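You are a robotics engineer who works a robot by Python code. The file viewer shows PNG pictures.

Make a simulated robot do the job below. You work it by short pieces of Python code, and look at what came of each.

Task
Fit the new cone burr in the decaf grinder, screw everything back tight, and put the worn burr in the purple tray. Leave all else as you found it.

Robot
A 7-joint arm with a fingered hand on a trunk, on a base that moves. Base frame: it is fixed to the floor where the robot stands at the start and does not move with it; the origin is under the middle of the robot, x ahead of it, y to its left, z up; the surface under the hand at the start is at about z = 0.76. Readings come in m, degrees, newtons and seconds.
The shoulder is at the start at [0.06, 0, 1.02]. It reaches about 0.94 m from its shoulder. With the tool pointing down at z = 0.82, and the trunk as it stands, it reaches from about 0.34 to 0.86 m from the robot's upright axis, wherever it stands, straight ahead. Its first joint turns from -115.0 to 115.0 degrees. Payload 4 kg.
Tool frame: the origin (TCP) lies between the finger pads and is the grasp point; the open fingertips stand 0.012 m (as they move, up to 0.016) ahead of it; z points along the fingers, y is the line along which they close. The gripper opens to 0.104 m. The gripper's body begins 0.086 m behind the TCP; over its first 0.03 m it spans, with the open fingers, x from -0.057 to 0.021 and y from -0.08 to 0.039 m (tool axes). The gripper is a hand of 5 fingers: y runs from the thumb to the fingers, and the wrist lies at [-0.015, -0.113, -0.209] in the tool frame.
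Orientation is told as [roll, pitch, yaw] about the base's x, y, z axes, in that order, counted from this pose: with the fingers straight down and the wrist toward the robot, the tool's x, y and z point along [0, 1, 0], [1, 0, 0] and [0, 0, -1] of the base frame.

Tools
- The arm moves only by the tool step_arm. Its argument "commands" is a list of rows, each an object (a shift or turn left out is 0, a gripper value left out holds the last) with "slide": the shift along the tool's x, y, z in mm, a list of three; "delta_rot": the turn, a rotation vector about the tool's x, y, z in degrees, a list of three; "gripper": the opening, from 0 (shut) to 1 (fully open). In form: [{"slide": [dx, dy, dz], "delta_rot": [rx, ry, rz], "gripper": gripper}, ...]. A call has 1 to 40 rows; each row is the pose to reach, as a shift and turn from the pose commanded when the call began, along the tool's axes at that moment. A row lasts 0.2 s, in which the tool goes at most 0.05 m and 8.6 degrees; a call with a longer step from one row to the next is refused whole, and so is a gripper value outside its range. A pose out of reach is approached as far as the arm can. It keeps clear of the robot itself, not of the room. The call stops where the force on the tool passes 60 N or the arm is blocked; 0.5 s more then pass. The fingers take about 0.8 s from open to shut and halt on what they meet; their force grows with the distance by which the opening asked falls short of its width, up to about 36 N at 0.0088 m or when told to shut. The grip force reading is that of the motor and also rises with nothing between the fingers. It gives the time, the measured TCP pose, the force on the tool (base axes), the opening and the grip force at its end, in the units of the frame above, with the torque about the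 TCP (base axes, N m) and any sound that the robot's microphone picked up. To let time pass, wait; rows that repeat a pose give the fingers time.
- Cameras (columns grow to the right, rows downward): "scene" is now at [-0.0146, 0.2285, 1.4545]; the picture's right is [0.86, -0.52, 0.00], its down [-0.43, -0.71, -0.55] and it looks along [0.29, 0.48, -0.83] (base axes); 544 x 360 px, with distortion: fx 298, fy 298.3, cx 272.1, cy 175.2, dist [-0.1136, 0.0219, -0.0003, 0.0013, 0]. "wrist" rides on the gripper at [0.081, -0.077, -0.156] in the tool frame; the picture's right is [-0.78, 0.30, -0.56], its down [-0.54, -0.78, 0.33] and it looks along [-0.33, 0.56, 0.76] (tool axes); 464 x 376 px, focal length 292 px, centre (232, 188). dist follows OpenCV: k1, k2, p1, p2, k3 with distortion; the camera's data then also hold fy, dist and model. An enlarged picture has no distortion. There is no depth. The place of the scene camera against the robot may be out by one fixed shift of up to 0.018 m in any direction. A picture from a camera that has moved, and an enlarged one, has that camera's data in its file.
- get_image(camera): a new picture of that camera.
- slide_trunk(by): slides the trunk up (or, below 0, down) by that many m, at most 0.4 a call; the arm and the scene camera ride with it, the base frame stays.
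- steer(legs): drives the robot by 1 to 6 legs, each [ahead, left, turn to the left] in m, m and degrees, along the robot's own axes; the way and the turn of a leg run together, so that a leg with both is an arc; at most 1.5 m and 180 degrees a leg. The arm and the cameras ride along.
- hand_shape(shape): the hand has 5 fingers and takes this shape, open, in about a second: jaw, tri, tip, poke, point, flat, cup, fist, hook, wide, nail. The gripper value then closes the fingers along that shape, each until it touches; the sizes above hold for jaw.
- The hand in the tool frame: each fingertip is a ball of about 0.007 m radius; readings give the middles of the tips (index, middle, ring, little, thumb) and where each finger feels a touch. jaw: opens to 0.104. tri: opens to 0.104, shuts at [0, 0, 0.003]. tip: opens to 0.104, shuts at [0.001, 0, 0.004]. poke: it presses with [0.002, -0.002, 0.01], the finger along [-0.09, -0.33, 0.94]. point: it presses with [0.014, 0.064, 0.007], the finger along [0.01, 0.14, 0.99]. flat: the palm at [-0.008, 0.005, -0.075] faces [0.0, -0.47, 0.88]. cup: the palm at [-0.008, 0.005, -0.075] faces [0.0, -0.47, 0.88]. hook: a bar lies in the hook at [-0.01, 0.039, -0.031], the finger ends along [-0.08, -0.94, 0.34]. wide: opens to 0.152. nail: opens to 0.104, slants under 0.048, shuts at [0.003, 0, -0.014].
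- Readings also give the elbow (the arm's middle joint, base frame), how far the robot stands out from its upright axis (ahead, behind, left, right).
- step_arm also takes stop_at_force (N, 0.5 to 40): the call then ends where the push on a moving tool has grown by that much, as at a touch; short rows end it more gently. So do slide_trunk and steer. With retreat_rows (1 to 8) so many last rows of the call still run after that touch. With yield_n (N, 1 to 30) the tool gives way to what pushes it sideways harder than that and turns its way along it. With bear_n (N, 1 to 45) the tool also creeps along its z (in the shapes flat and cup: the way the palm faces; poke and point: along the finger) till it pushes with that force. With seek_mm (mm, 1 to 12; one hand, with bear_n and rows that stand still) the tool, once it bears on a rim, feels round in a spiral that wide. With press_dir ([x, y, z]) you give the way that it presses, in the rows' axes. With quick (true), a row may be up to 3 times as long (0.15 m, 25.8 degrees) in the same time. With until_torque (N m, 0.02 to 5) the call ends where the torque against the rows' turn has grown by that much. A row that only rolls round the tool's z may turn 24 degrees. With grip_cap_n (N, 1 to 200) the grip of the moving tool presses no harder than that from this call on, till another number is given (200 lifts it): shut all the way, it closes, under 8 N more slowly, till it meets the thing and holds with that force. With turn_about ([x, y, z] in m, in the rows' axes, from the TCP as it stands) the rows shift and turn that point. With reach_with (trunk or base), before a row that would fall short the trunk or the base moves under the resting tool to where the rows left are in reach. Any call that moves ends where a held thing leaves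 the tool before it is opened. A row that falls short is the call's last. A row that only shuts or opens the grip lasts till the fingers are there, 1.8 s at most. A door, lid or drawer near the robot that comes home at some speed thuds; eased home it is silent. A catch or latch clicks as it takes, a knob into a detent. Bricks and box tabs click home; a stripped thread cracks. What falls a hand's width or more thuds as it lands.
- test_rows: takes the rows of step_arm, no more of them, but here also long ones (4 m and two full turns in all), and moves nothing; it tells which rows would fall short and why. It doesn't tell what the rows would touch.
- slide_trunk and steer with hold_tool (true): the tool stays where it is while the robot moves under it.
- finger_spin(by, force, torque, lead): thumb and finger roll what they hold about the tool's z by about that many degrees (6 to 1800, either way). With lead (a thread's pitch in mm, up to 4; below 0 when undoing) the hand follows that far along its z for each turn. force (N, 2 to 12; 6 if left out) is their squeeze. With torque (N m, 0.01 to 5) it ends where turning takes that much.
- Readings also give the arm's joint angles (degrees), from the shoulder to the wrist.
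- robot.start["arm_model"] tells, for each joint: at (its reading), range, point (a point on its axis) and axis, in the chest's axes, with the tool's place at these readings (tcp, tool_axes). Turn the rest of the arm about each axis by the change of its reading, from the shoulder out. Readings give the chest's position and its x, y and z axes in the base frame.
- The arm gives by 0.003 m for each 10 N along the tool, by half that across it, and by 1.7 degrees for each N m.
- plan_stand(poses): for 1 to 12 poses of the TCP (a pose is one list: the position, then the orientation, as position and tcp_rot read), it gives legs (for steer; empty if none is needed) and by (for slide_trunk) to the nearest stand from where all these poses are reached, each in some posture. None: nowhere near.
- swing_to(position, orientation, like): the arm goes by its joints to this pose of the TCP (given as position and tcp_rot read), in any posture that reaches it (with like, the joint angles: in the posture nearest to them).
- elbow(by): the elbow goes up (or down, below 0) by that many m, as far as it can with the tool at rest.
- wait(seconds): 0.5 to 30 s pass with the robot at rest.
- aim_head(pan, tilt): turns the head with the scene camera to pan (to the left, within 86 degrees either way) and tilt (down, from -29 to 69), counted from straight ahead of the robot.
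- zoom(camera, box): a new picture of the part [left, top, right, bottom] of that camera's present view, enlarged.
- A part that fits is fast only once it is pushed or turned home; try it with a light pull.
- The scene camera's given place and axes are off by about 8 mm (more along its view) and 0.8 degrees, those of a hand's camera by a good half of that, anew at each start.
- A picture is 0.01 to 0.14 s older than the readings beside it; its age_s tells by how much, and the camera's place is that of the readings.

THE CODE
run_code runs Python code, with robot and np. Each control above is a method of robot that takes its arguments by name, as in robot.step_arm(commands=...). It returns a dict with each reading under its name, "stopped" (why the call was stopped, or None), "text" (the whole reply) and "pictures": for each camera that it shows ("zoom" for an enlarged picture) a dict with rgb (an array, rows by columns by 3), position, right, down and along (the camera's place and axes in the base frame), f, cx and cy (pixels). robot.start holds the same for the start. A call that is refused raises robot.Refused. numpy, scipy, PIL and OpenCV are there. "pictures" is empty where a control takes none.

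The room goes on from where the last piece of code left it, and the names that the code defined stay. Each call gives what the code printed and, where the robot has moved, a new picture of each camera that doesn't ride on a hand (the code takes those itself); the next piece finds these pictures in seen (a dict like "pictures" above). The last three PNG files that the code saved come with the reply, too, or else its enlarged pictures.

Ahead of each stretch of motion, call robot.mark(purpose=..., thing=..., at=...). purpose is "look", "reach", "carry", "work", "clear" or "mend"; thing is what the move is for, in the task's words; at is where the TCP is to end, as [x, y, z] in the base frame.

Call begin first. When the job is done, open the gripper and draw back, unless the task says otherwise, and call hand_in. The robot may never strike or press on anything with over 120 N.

Request:
begin()

```text
The code runs in /workdir/runs/start0.
clock: 0.0
position: [0.3687, 0.1707, 0.9131]
tcp_rot: [0.1, 0.1, -0.1]
force: [-0.2, -0.1, -0.2]
moment: [-0.01, 0.0, -0.01]
opening: 0.1035
gripper_force: 0.0
shape: jaw
fingertips: [[0.0059, 0.0575, 0.003], [-0.0113, 0.0587, 0.0048], [-0.028, 0.059, 0.0001], [-0.043, 0.0567, -0.0192], [-0.0002, -0.0583, 0.0012]]
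joint angles: [-34.0, 0.2, 4.3, 134.8, 121.7, -26.0, -92.2]
elbow: [0.0614, 0.0005, 1.3701]
trunk travel left (down, up): [-0.6, 0.39]
robot x, y, heading: [-0.0004, -0.0007, 0.0]
stands out: [0.445, 0.276, 0.28, 0.276]
chest position: [0.0005, 0.0008, 1.0205]
chest axes: [[1.0, 0.0, -0.0005], [0.0, 1.0, -0.001], [0.0005, 0.001, 1.0]]
head pan, tilt: [59.0, 56.2]
at 0 s; pictures: scene
```

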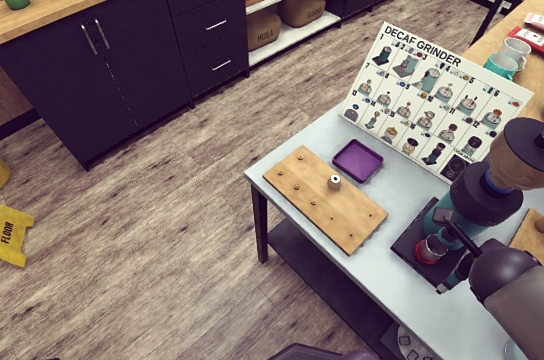

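```python
print(robot.start.keys())
print(robot.start['text'])
from PIL import Image
def save(p,name):
    Image.fromarray(np.asarray(p['rgb']).astype(np.uint8)).save(name)
r=robot.zoom(camera='scene',box=[335,10,544,200]); save(r['pictures']['zoom'],'z1.png')
print({k:v for k,v in r['pictures']['zoom'].items() if k!='rgb'}, r['pictures']['zoom']['rgb'].shape)
r=robot.zoom(camera='scene',box=[250,130,400,260]); save(r['pictures']['zoom'],'z2.png')
r=robot.zoom(camera='scene',box=[384,110,544,300]); save(r['pictures']['zoom'],'z3.png')
print(robot.start['arm_model'])
```

```text
dict_keys(['stopped', 'text', 'clock', 'position', 'tcp_rot', 'force', 'moment', 'opening', 'gripper_force', 'shape', 'fingertips', 'joint angles', 'elbow', 'trunk travel left (down, up)', 'robot x, y, heading', 'stands out', 'chest position', 'chest axes', 'head pan, tilt', 'pictures', 'arm_model'])
clock: 0.0
position: [0.3687, 0.1707, 0.9131]
tcp_rot: [0.1, 0.1, -0.1]
force: [-0.2, -0.1, -0.2]
moment: [-0.01, 0.0, -0.01]
opening: 0.1035
gripper_force: 0.0
shape: jaw
fingertips: [[0.0059, 0.0575, 0.003], [-0.0113, 0.0587, 0.0048], [-0.028, 0.059, 0.0001], [-0.043, 0.0567, -0.0192], [-0.0002, -0.0583, 0.0012]]
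joint angles: [-34.0, 0.2, 4.3, 134.8, 121.7, -26.0, -92.2]
elbow: [0.0614, 0.0005, 1.3701]
trunk travel left (down, up): [-0.6, 0.39]
robot x, y, heading: [-0.0004, -0.0007, 0.0]
stands out: [0.445, 0.276, 0.28, 0.276]
chest position: [0.0005, 0.0008, 1.0205]
chest axes: [[1.0, 0.0, -0.0005], [0.0, 1.0, -0.001], [0.0005, 0.001, 1.0]]
head pan, tilt: [59.0, 56.2]
{'position': array([-0.0146,  0.2285,  1.4545]), 'right': array([ 8.569e-01, -5.154e-01,  1.000e-04]), 'down': array([-0.4288, -0.713 , -0.5548]), 'along': array([ 0.286 ,  0.4754, -0.832 ]), 'f': 499.4, 'cx': -2.3, 'cy': 312.5, 'age_s': 0.024} (358, 544, 3)
{'at': [-34.01, 0.22, 4.34, 134.79, 121.72, -26.04, -92.23], 'range': [[-112.0, 112.0], [-18.0, 155.0], [-147.0, 147.0], [2.0, 152.0], [-164.0, 164.0], [-115.0, 115.0], [-172.0, 172.0]], 'point': [[0.0596, -0.0009, -0.0999], [0.0595, -0.001, 0.0001], [0.0598, -0.0009, 0.1051], [0.0604, -0.0006, 0.3501], [0.1226, 0.0486, 0.271], [0.2546, 0.1532, 0.1029], [0.2967, 0.1533, 0.047]], 'axis': [[0.0005, 0.001, -1.0], [-0.5594, 0.8289, 0.0006], [0.0027, 0.0011, 1.0], [-0.6205, 0.7842, 0.0008], [0.5547, 0.4396, -0.7065], [0.7978, -0.0397, 0.6016], [0.6021, 0.0011, -0.7984]], 'slides': [False, False, False, False, False, False, False], 'tcp': [0.3681, 0.1685, -0.1063], 'tool_axes': [[0.0, 1.0, 0.0013], [1.0, 0.0, 0.0004], [0.0004, 0.0013, -1.0]]}
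at 0 s; pictures: z1.png, z2.png, z3.png
```

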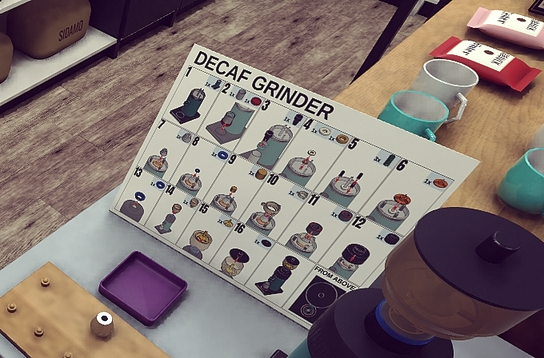

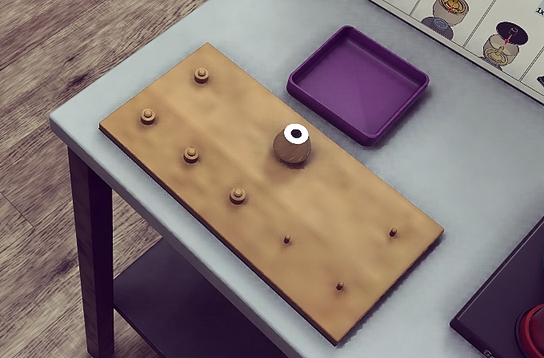

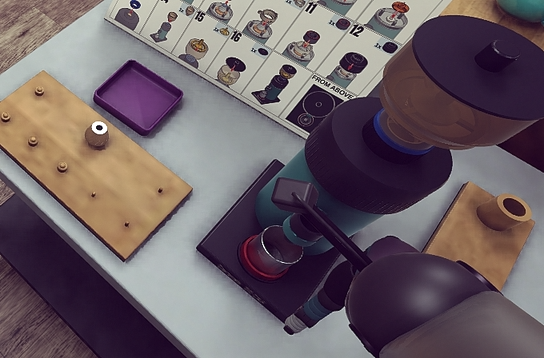

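```python
import cv2
def Z(box,name,cam='scene',scale=2):
    r=robot.zoom(camera=cam,box=box); p=r['pictures']['zoom']
    im=Image.fromarray(np.asarray(p['rgb']).astype(np.uint8))
    im=im.resize((int(im.width*scale),int(im.height*scale)),Image.LANCZOS); im.save(name); return p
Z([360,30,450,100],'z1.png')
Z([420,50,530,130],'z2.png')
Z([340,75,430,145],'z3.png')
```

```text
at 0 s; pictures: z1.png, z2.png, z3.png
```

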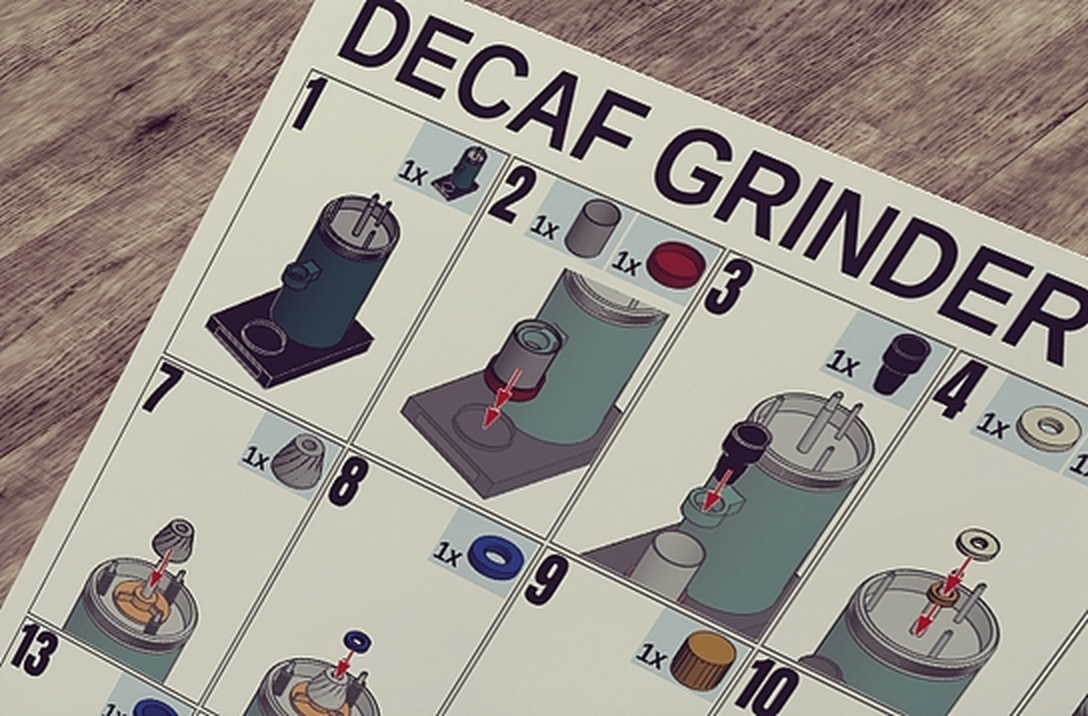

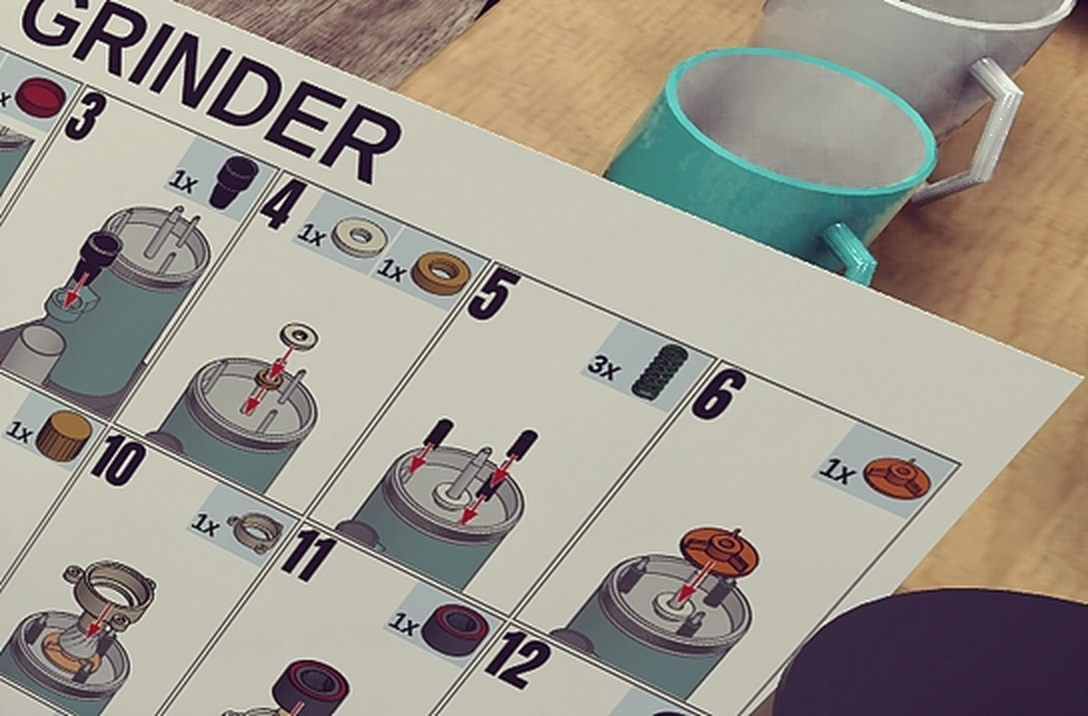

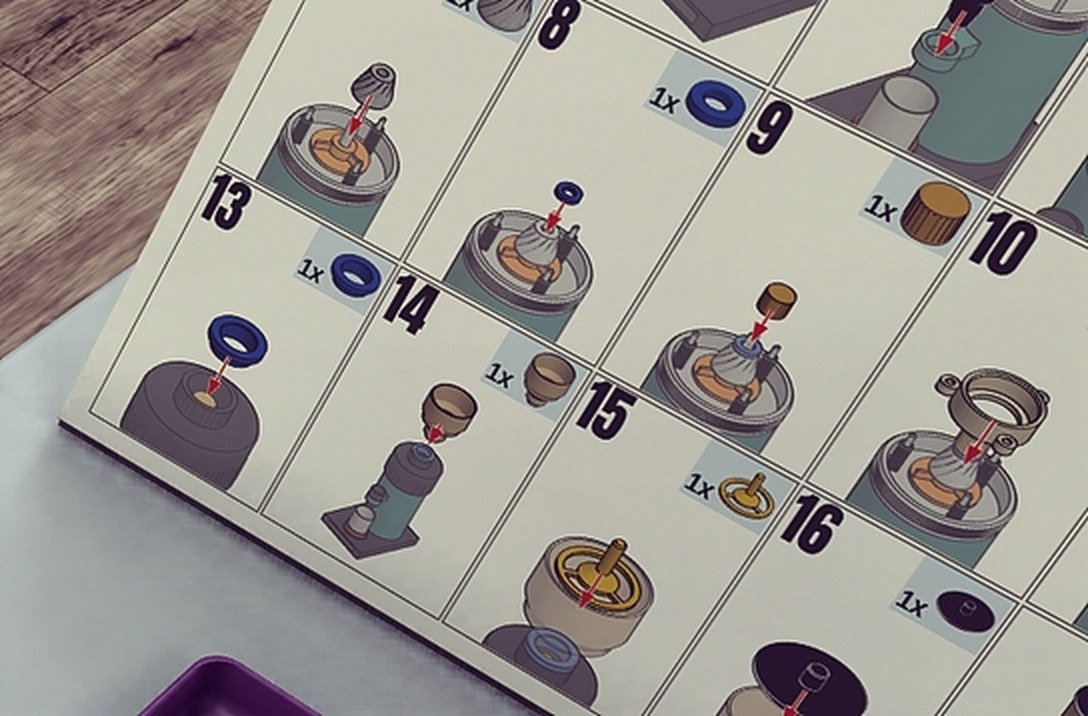

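```python
Z([400,90,490,160],'z1.png')
Z([400,120,490,190],'z2.png')
Z([440,100,544,200],'z3.png')
```

```text
at 0 s; pictures: z1.png, z2.png, z3.png
```

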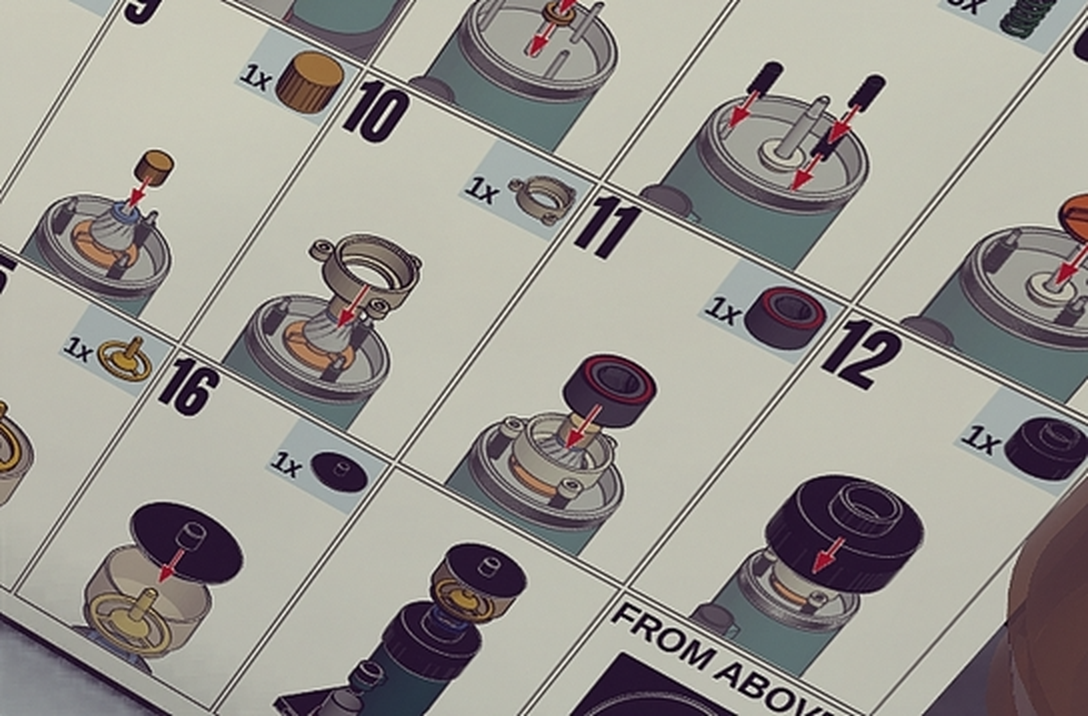

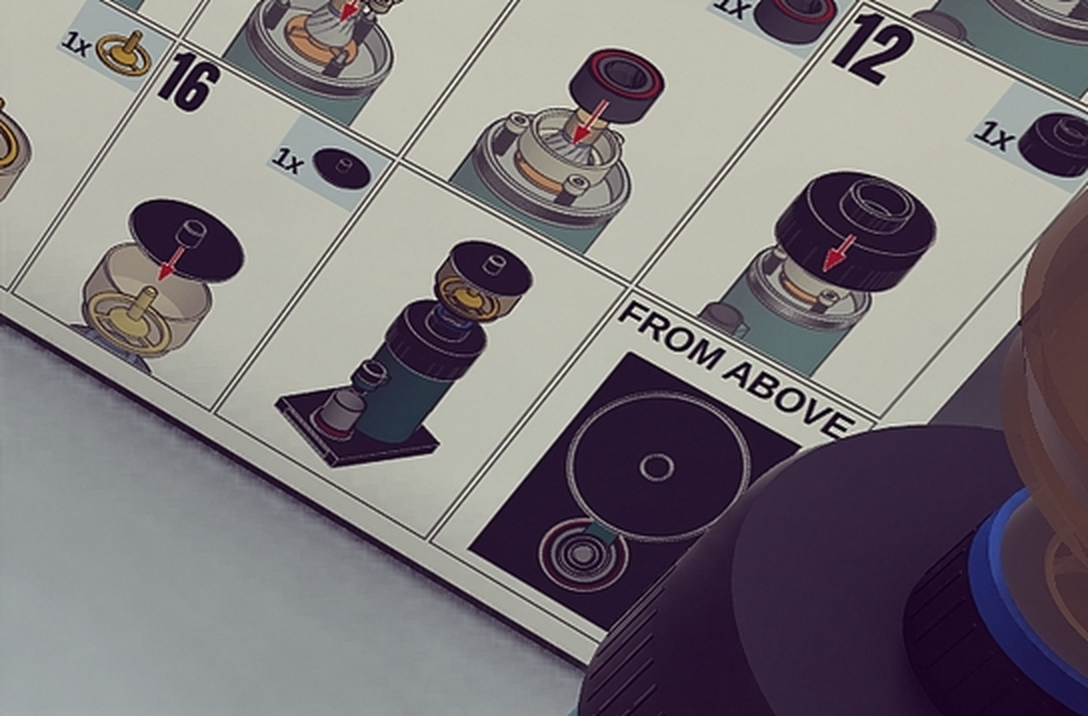

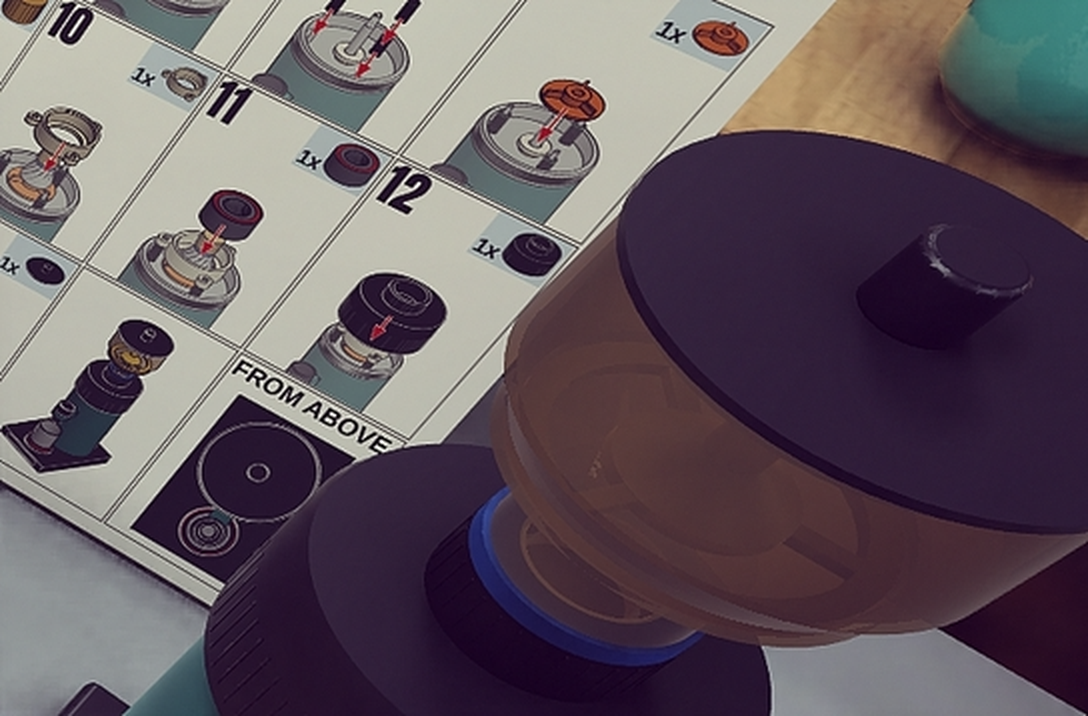

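```python
sc=robot.start['pictures']['scene']; print({k:v for k,v in sc.items() if k!='rgb'})
def ray(p,u,v):
    if 'dist' in p and p['dist'] is not None:
        K=np.array([[p['f'],0,p['cx']],[0,p.get('fy',p['f']),p['cy']],[0,0,1.]])
        x,y=cv2.undistortPoints(np.array([[[u,v]]],float),K,np.array(p['dist'],float))[0,0]
    else:
        x=(u-p['cx'])/p['f']; y=(v-p['cy'])/p['f']
    d=np.array(p['right'])*x+np.array(p['down'])*y+np.array(p['along'])
    return np.array(p['position']),d/np.linalg.norm(d)
def onz(p,u,v,z):
    o,d=ray(p,u,v); return o+d*(z-o[2])/d[2]
def proj(p,P):
    P=np.atleast_2d(np.array(P,float))-np.array(p['position'])
    x=P@np.array(p['right'])/(P@np.array(p['along'])); y=P@np.array(p['down'])/(P@np.array(p['along']))
    if 'dist' in p and p['dist'] is not None:
        k1,k2,p1,p2,k3=p['dist']; r2=x*x+y*y; rad=1+k1*r2+k2*r2*r2+k3*r2**3
        x,y=x*rad+2*p1*x*y+p2*(r2+2*x*x), y*rad+p1*(r2+2*y*y)+2*p2*x*y
        return np.c_[p['f']*x+p['cx'],p.get('fy',p['f'])*y+p['cy']]
    return np.c_[p['f']*x+p['cx'],p['f']*y+p['cy']]
np.set_printoptions(precision=4,suppress=True,linewidth=150)
for n,(u,v,z) in dict(tablecorner=(245,172,.76),tray=(358,160,.77),burr=(335,184,.775),board1=(263,176,.775),board2=(302,146,.775),board3=(388,214,.775),board4=(350,255,.775),cup=(428,253,.78),cardL=(339,114,.76),cardTL=(385,22,.95),knob=(537,138,1.08)).items(): print(n,onz(sc,u,v,z))
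S0=sc
P0={}
P0['board']=Z([255,135,395,260],'z1.png')
P0['new']=Z([310,160,360,200],'z2.png')
P0['gr']=Z([385,160,544,300],'z3.png')
```

```text
{'position': array([-0.0146,  0.2285,  1.4545]), 'right': array([ 8.569e-01, -5.154e-01,  1.000e-04]), 'down': array([-0.4288, -0.713 , -0.5548]), 'along': array([ 0.286 ,  0.4754, -0.832 ]), 'f': 298.0, 'cx': 272.1, 'cy': 175.2, 'fy': 298.3, 'dist': array([-0.1136,  0.0219, -0.0003,  0.0013,  0.    ]), 'model': 'radial', 'age_s': 0.024}
tablecorner [0.1641 0.6741 0.76  ]
tray [0.4601 0.5371 0.77  ]
burr [0.3498 0.5048 0.775 ]
board1 [0.1963 0.6273 0.775 ]
board2 [0.3473 0.6598 0.775 ]
board3 [0.412  0.3612 0.775 ]
board4 [0.2598 0.3287 0.775 ]
cup [0.4215 0.23   0.78  ]
cardL [0.5365 0.7189 0.76  ]
cardTL [0.7945 0.8473 0.95  ]
knob [0.5682 0.264  1.08  ]
at 0 s; pictures: z1.png, z2.png, z3.png
```

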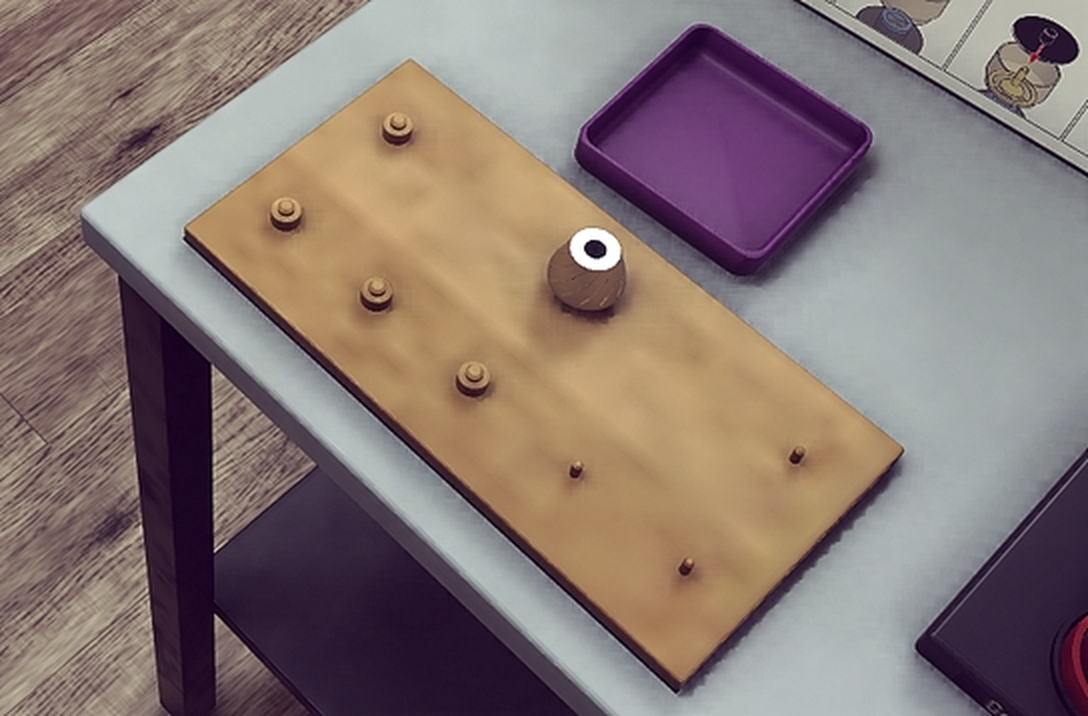

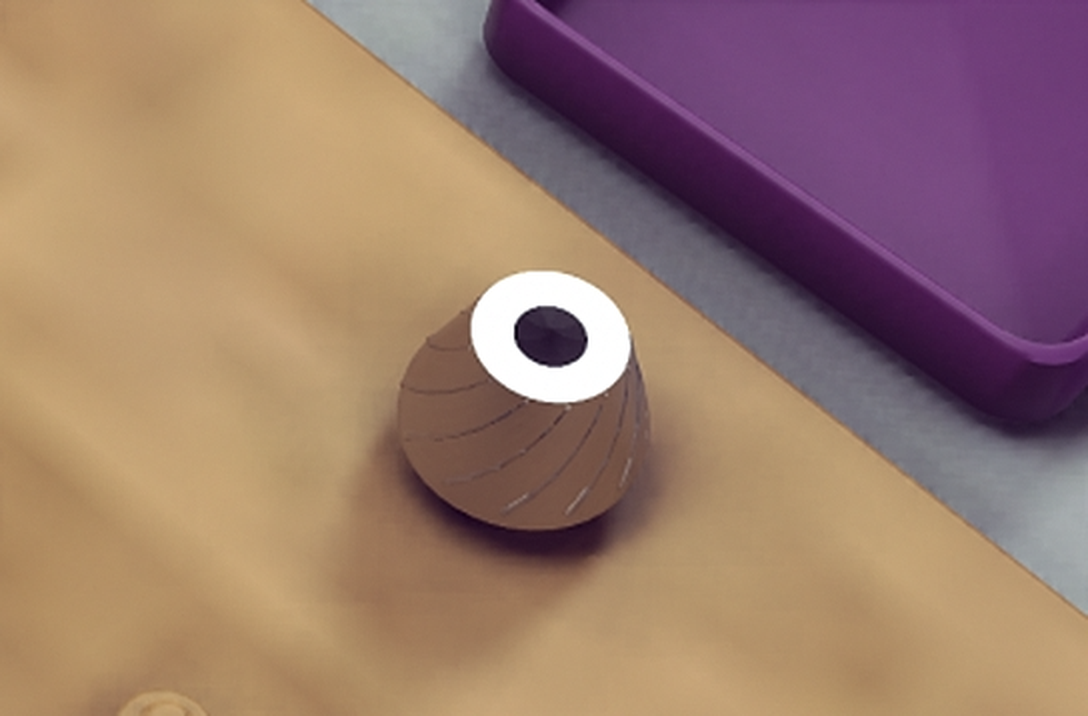

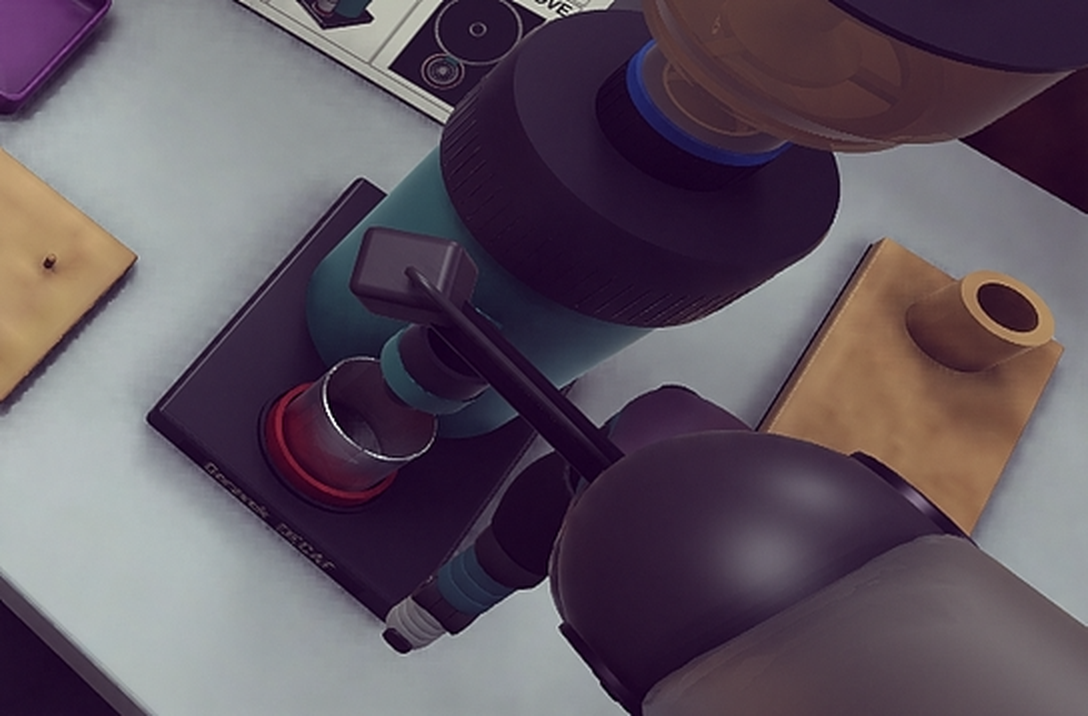

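```python
w=robot.get_image(camera='wrist')['pictures']['wrist']; W0=w
Image.fromarray(w['rgb']).resize((928,752),Image.LANCZOS).save('w.png')
robot.mark(purpose='look',thing='decaf grinder',at=[0.3687,0.1707,0.9131])
r=robot.aim_head(pan=10,tilt=48); print(r['text'])
S1=robot.get_image(camera='scene')['pictures']['scene']; print({k:v for k,v in S1.items() if k!='rgb'})
Image.fromarray(S1['rgb']).resize((1088,720),Image.LANCZOS).save('s.png')
```

```text
clock: 1.6
position: [0.3687, 0.1707, 0.9132]
tcp_rot: [0.0, 0.2, -0.1]
force: [0.3, -0.1, 0.6]
moment: [0.0, 0.03, 0.01]
opening: 0.1035
gripper_force: 0.0
shape: jaw
fingertips: [[0.0059, 0.0575, 0.003], [-0.0113, 0.0587, 0.0048], [-0.028, 0.059, 0.0001], [-0.043, 0.0567, -0.0192], [-0.0002, -0.0583, 0.0012]]
joint angles: [-34.0, 0.2, 4.4, 134.8, 121.8, -26.1, -92.4]
elbow: [0.0614, 0.0005, 1.3701]
trunk travel left (down, up): [-0.6, 0.39]
robot x, y, heading: [-0.0004, -0.0007, 0.0]
stands out: [0.445, 0.276, 0.276, 0.276]
chest position: [0.0005, 0.0008, 1.0205]
chest axes: [[1.0, 0.0, -0.0005], [0.0, 1.0, -0.001], [0.0005, 0.001, 1.0]]
head pan, tilt: [10.0, 48.0]
{'position': array([0.0371, 0.1713, 1.4678]), 'right': array([ 0.1743, -0.9847,  0.0009]), 'down': array([-0.7323, -0.1302, -0.6684]), 'along': array([ 0.6583,  0.1158, -0.7438]), 'f': 298.0, 'cx': 272.1, 'cy': 175.2, 'fy': 298.3, 'dist': array([-0.1136,  0.0219, -0.0003,  0.0013,  0.    ]), 'model': 'radial', 'age_s': 0.03}
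at 2 s; pictures: scene, w.png, s.png
```

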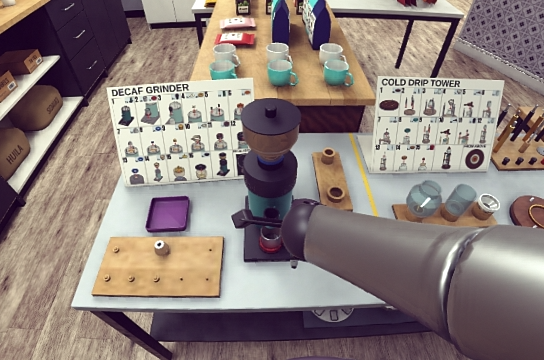

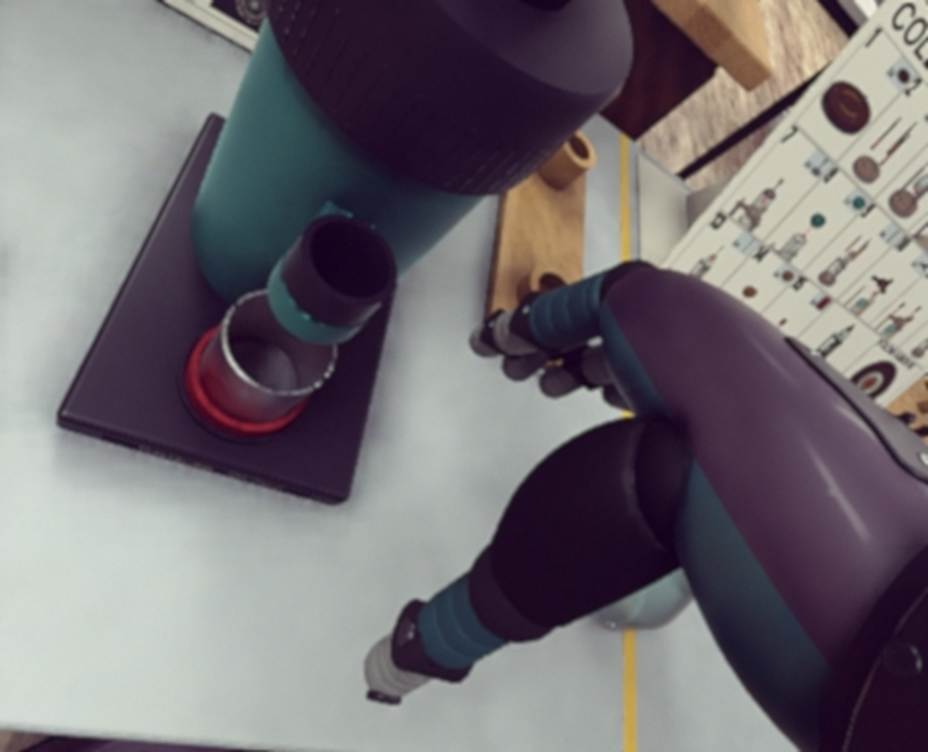

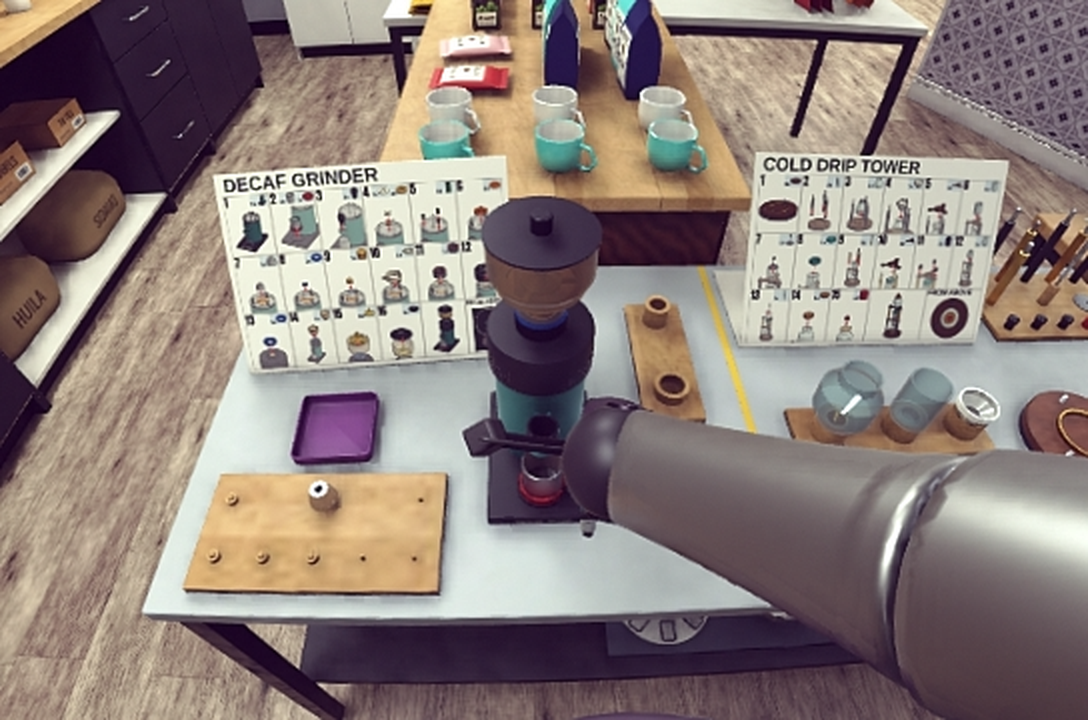

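```python
P1={}
P1['gr']=Z([200,90,344,185],'z1.png')
P1['gr2']=Z([200,170,344,265],'z2.png')
P1['hold']=Z([280,135,400,215],'z3.png')
```

```text
at 2 s; pictures: z1.png, z2.png, z3.png
```

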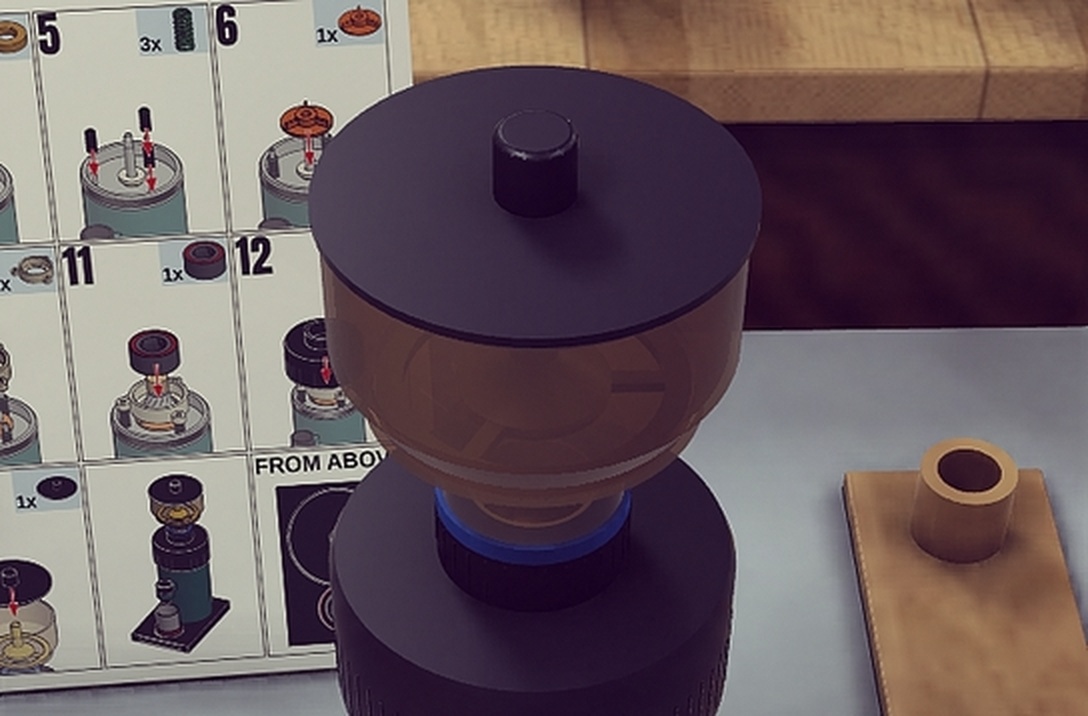

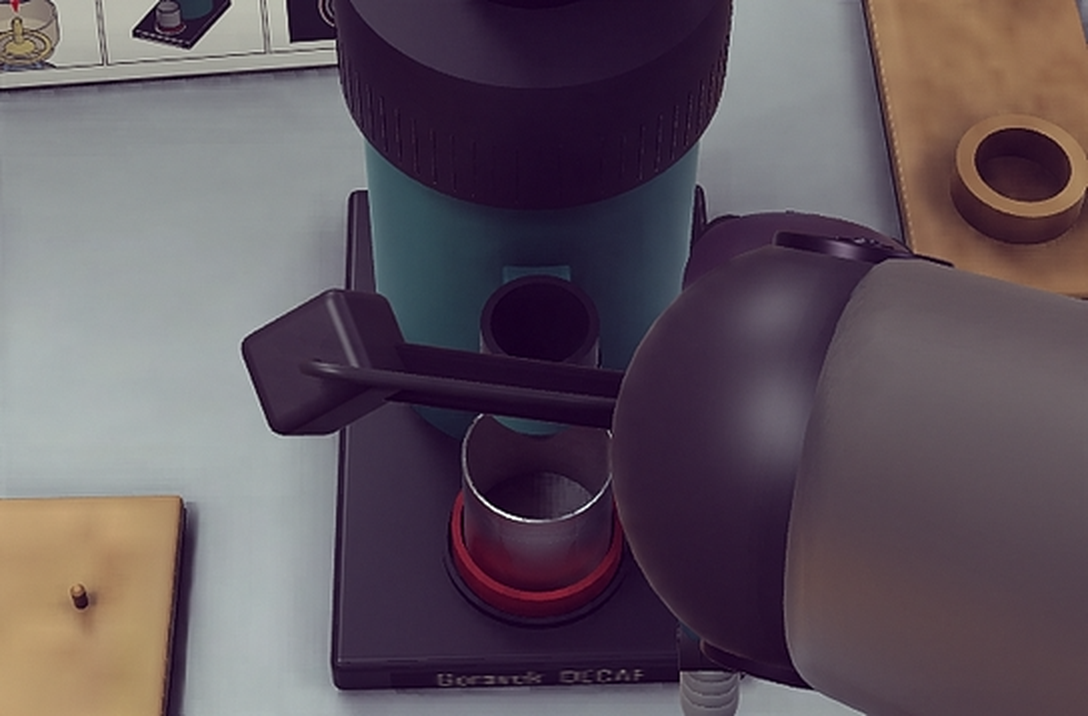

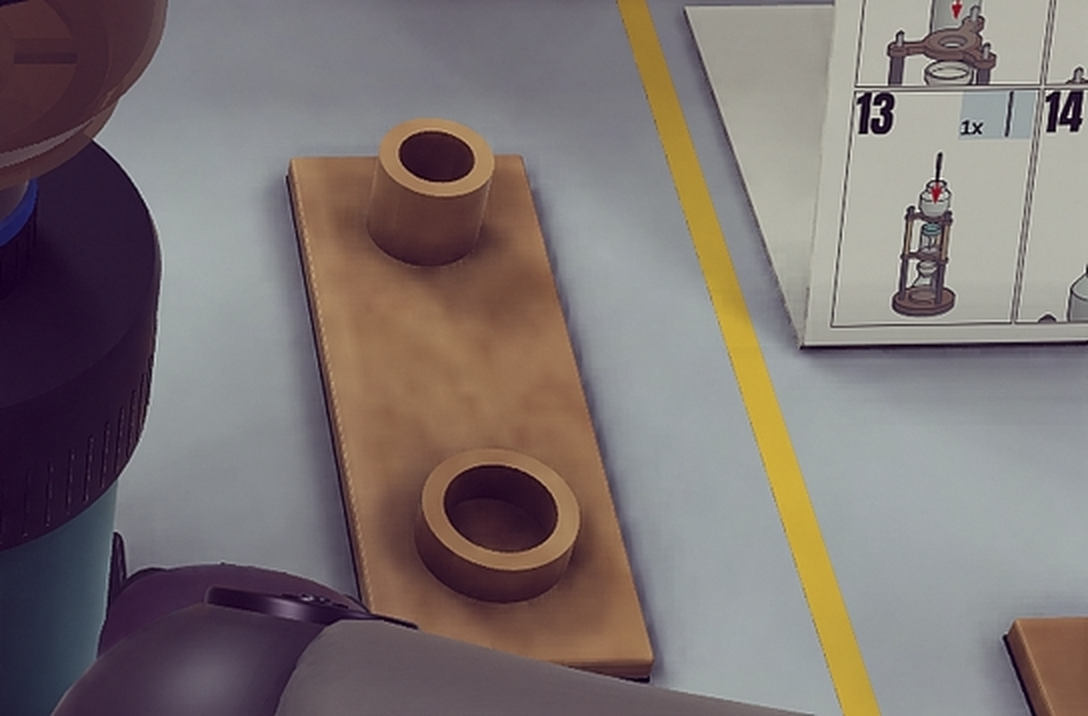

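```python
Z([108,115,180,163],'z1.png')
Z([170,112,250,165],'z2.png')
Z([118,145,210,190],'z3.png')
```

```text
at 2 s; pictures: z1.png, z2.png, z3.png
```

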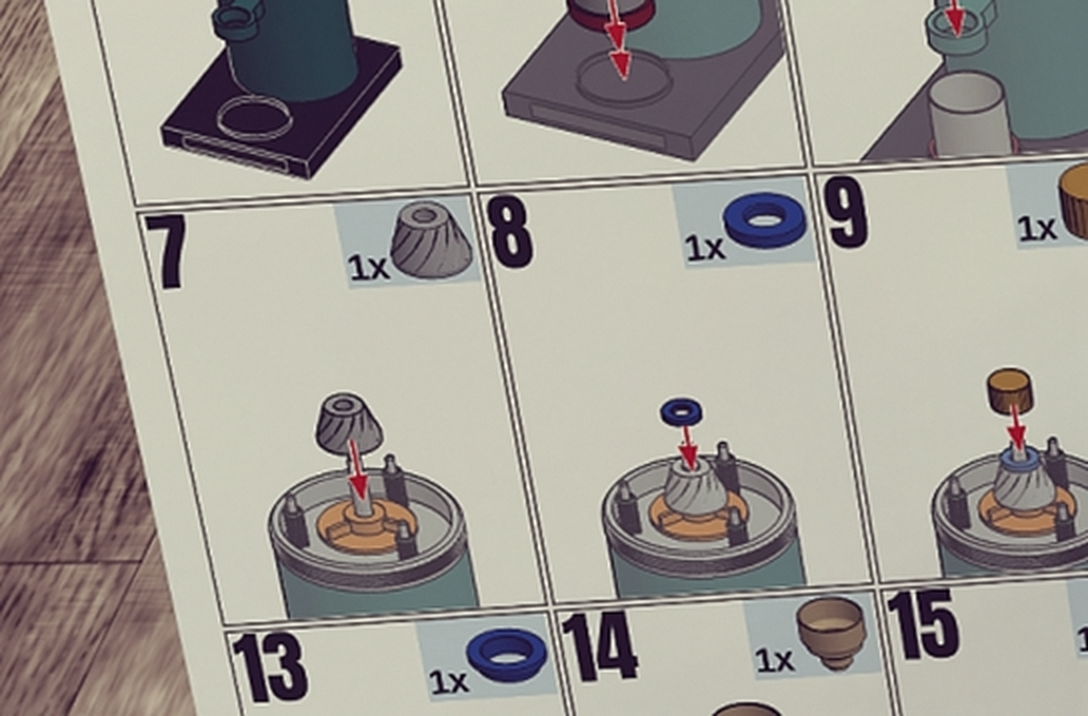

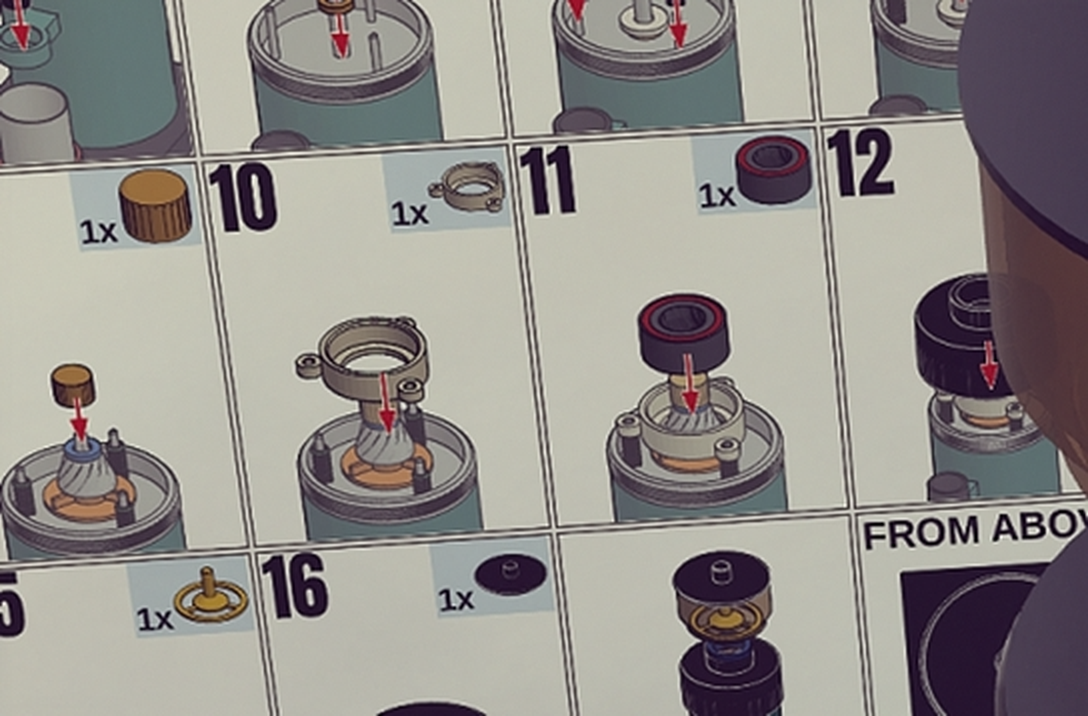

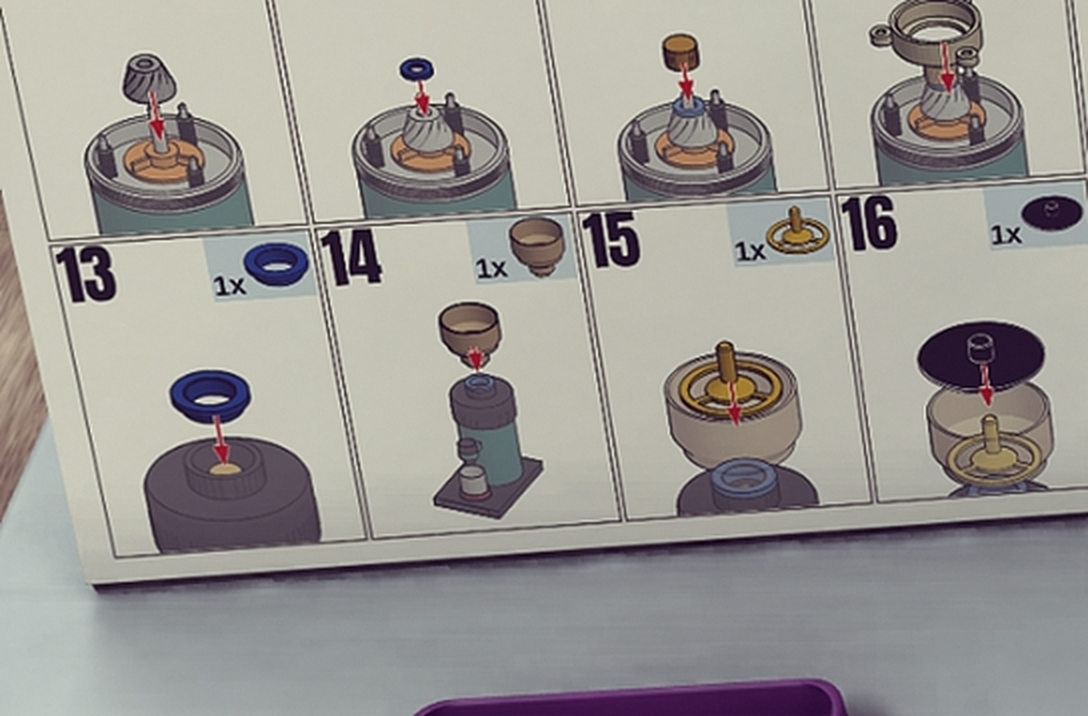

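```python
from scipy.spatial.transform import Rotation as Rot
from scipy.optimize import least_squares
R0=np.array([[0,1,0],[1,0,0],[0,0,-1.]]).T
def Rof(rpy): return Rot.from_euler('xyz',rpy,degrees=True).as_matrix()@R0
def rpyof(R): return Rot.from_matrix(R@R0.T).as_euler('xyz',degrees=True)
PW={}
PW['fing']=Z([160,110,340,256],'z1.png','wrist')
PW['thumb']=Z([160,270,290,375],'z2.png','wrist')
PW['gr']=Z([20,0,330,252],'z3.png','wrist')
st=robot.start
R=Rof(st['tcp_rot']); T=np.array(st['position'])
tips=np.array(st['fingertips'])@R.T+T
print({k:v for k,v in W0.items() if k!='rgb'})
print(proj(PW['fing'],tips)*2); print(proj(PW['thumb'],tips)*2)
print(proj(P0['gr'],tips)*2, proj(P1['gr2'],tips)*2)
print(PW['gr']['rgb'].shape)
```

```text
{'position': array([0.2913, 0.2515, 1.0683]), 'right': array([ 0.2943, -0.7765,  0.5572]), 'down': array([-0.7775, -0.5335, -0.3329]), 'along': array([ 0.5558, -0.3352, -0.7608]), 'f': 291.6, 'cx': 232.0, 'cy': 188.0, 'age_s': 0.031}
[[ 437.0091  318.4444]
 [ 518.0456  379.6916]
 [ 618.5619  426.4718]
 [ 779.3965  450.9683]
 [ 191.4842 1171.1298]]
[[ 605.2093 -699.7281]
 [ 717.5232 -614.8416]
 [ 856.8355 -550.0057]
 [1079.7469 -516.0544]
 [ 264.9198  482.0659]]
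[[589.7004 446.4933]
 [625.829  482.6625]
 [671.0645 515.0457]
 [736.7212 538.1502]
 [407.6494 613.1022]] [[750.3213 325.8589]
 [806.6781 334.387 ]
 [863.4711 332.8882]
 [921.2019 309.3486]
 [723.8143 677.7427]]
(376, 464, 3)
at 2 s; pictures: z1.png, z2.png, z3.png
```

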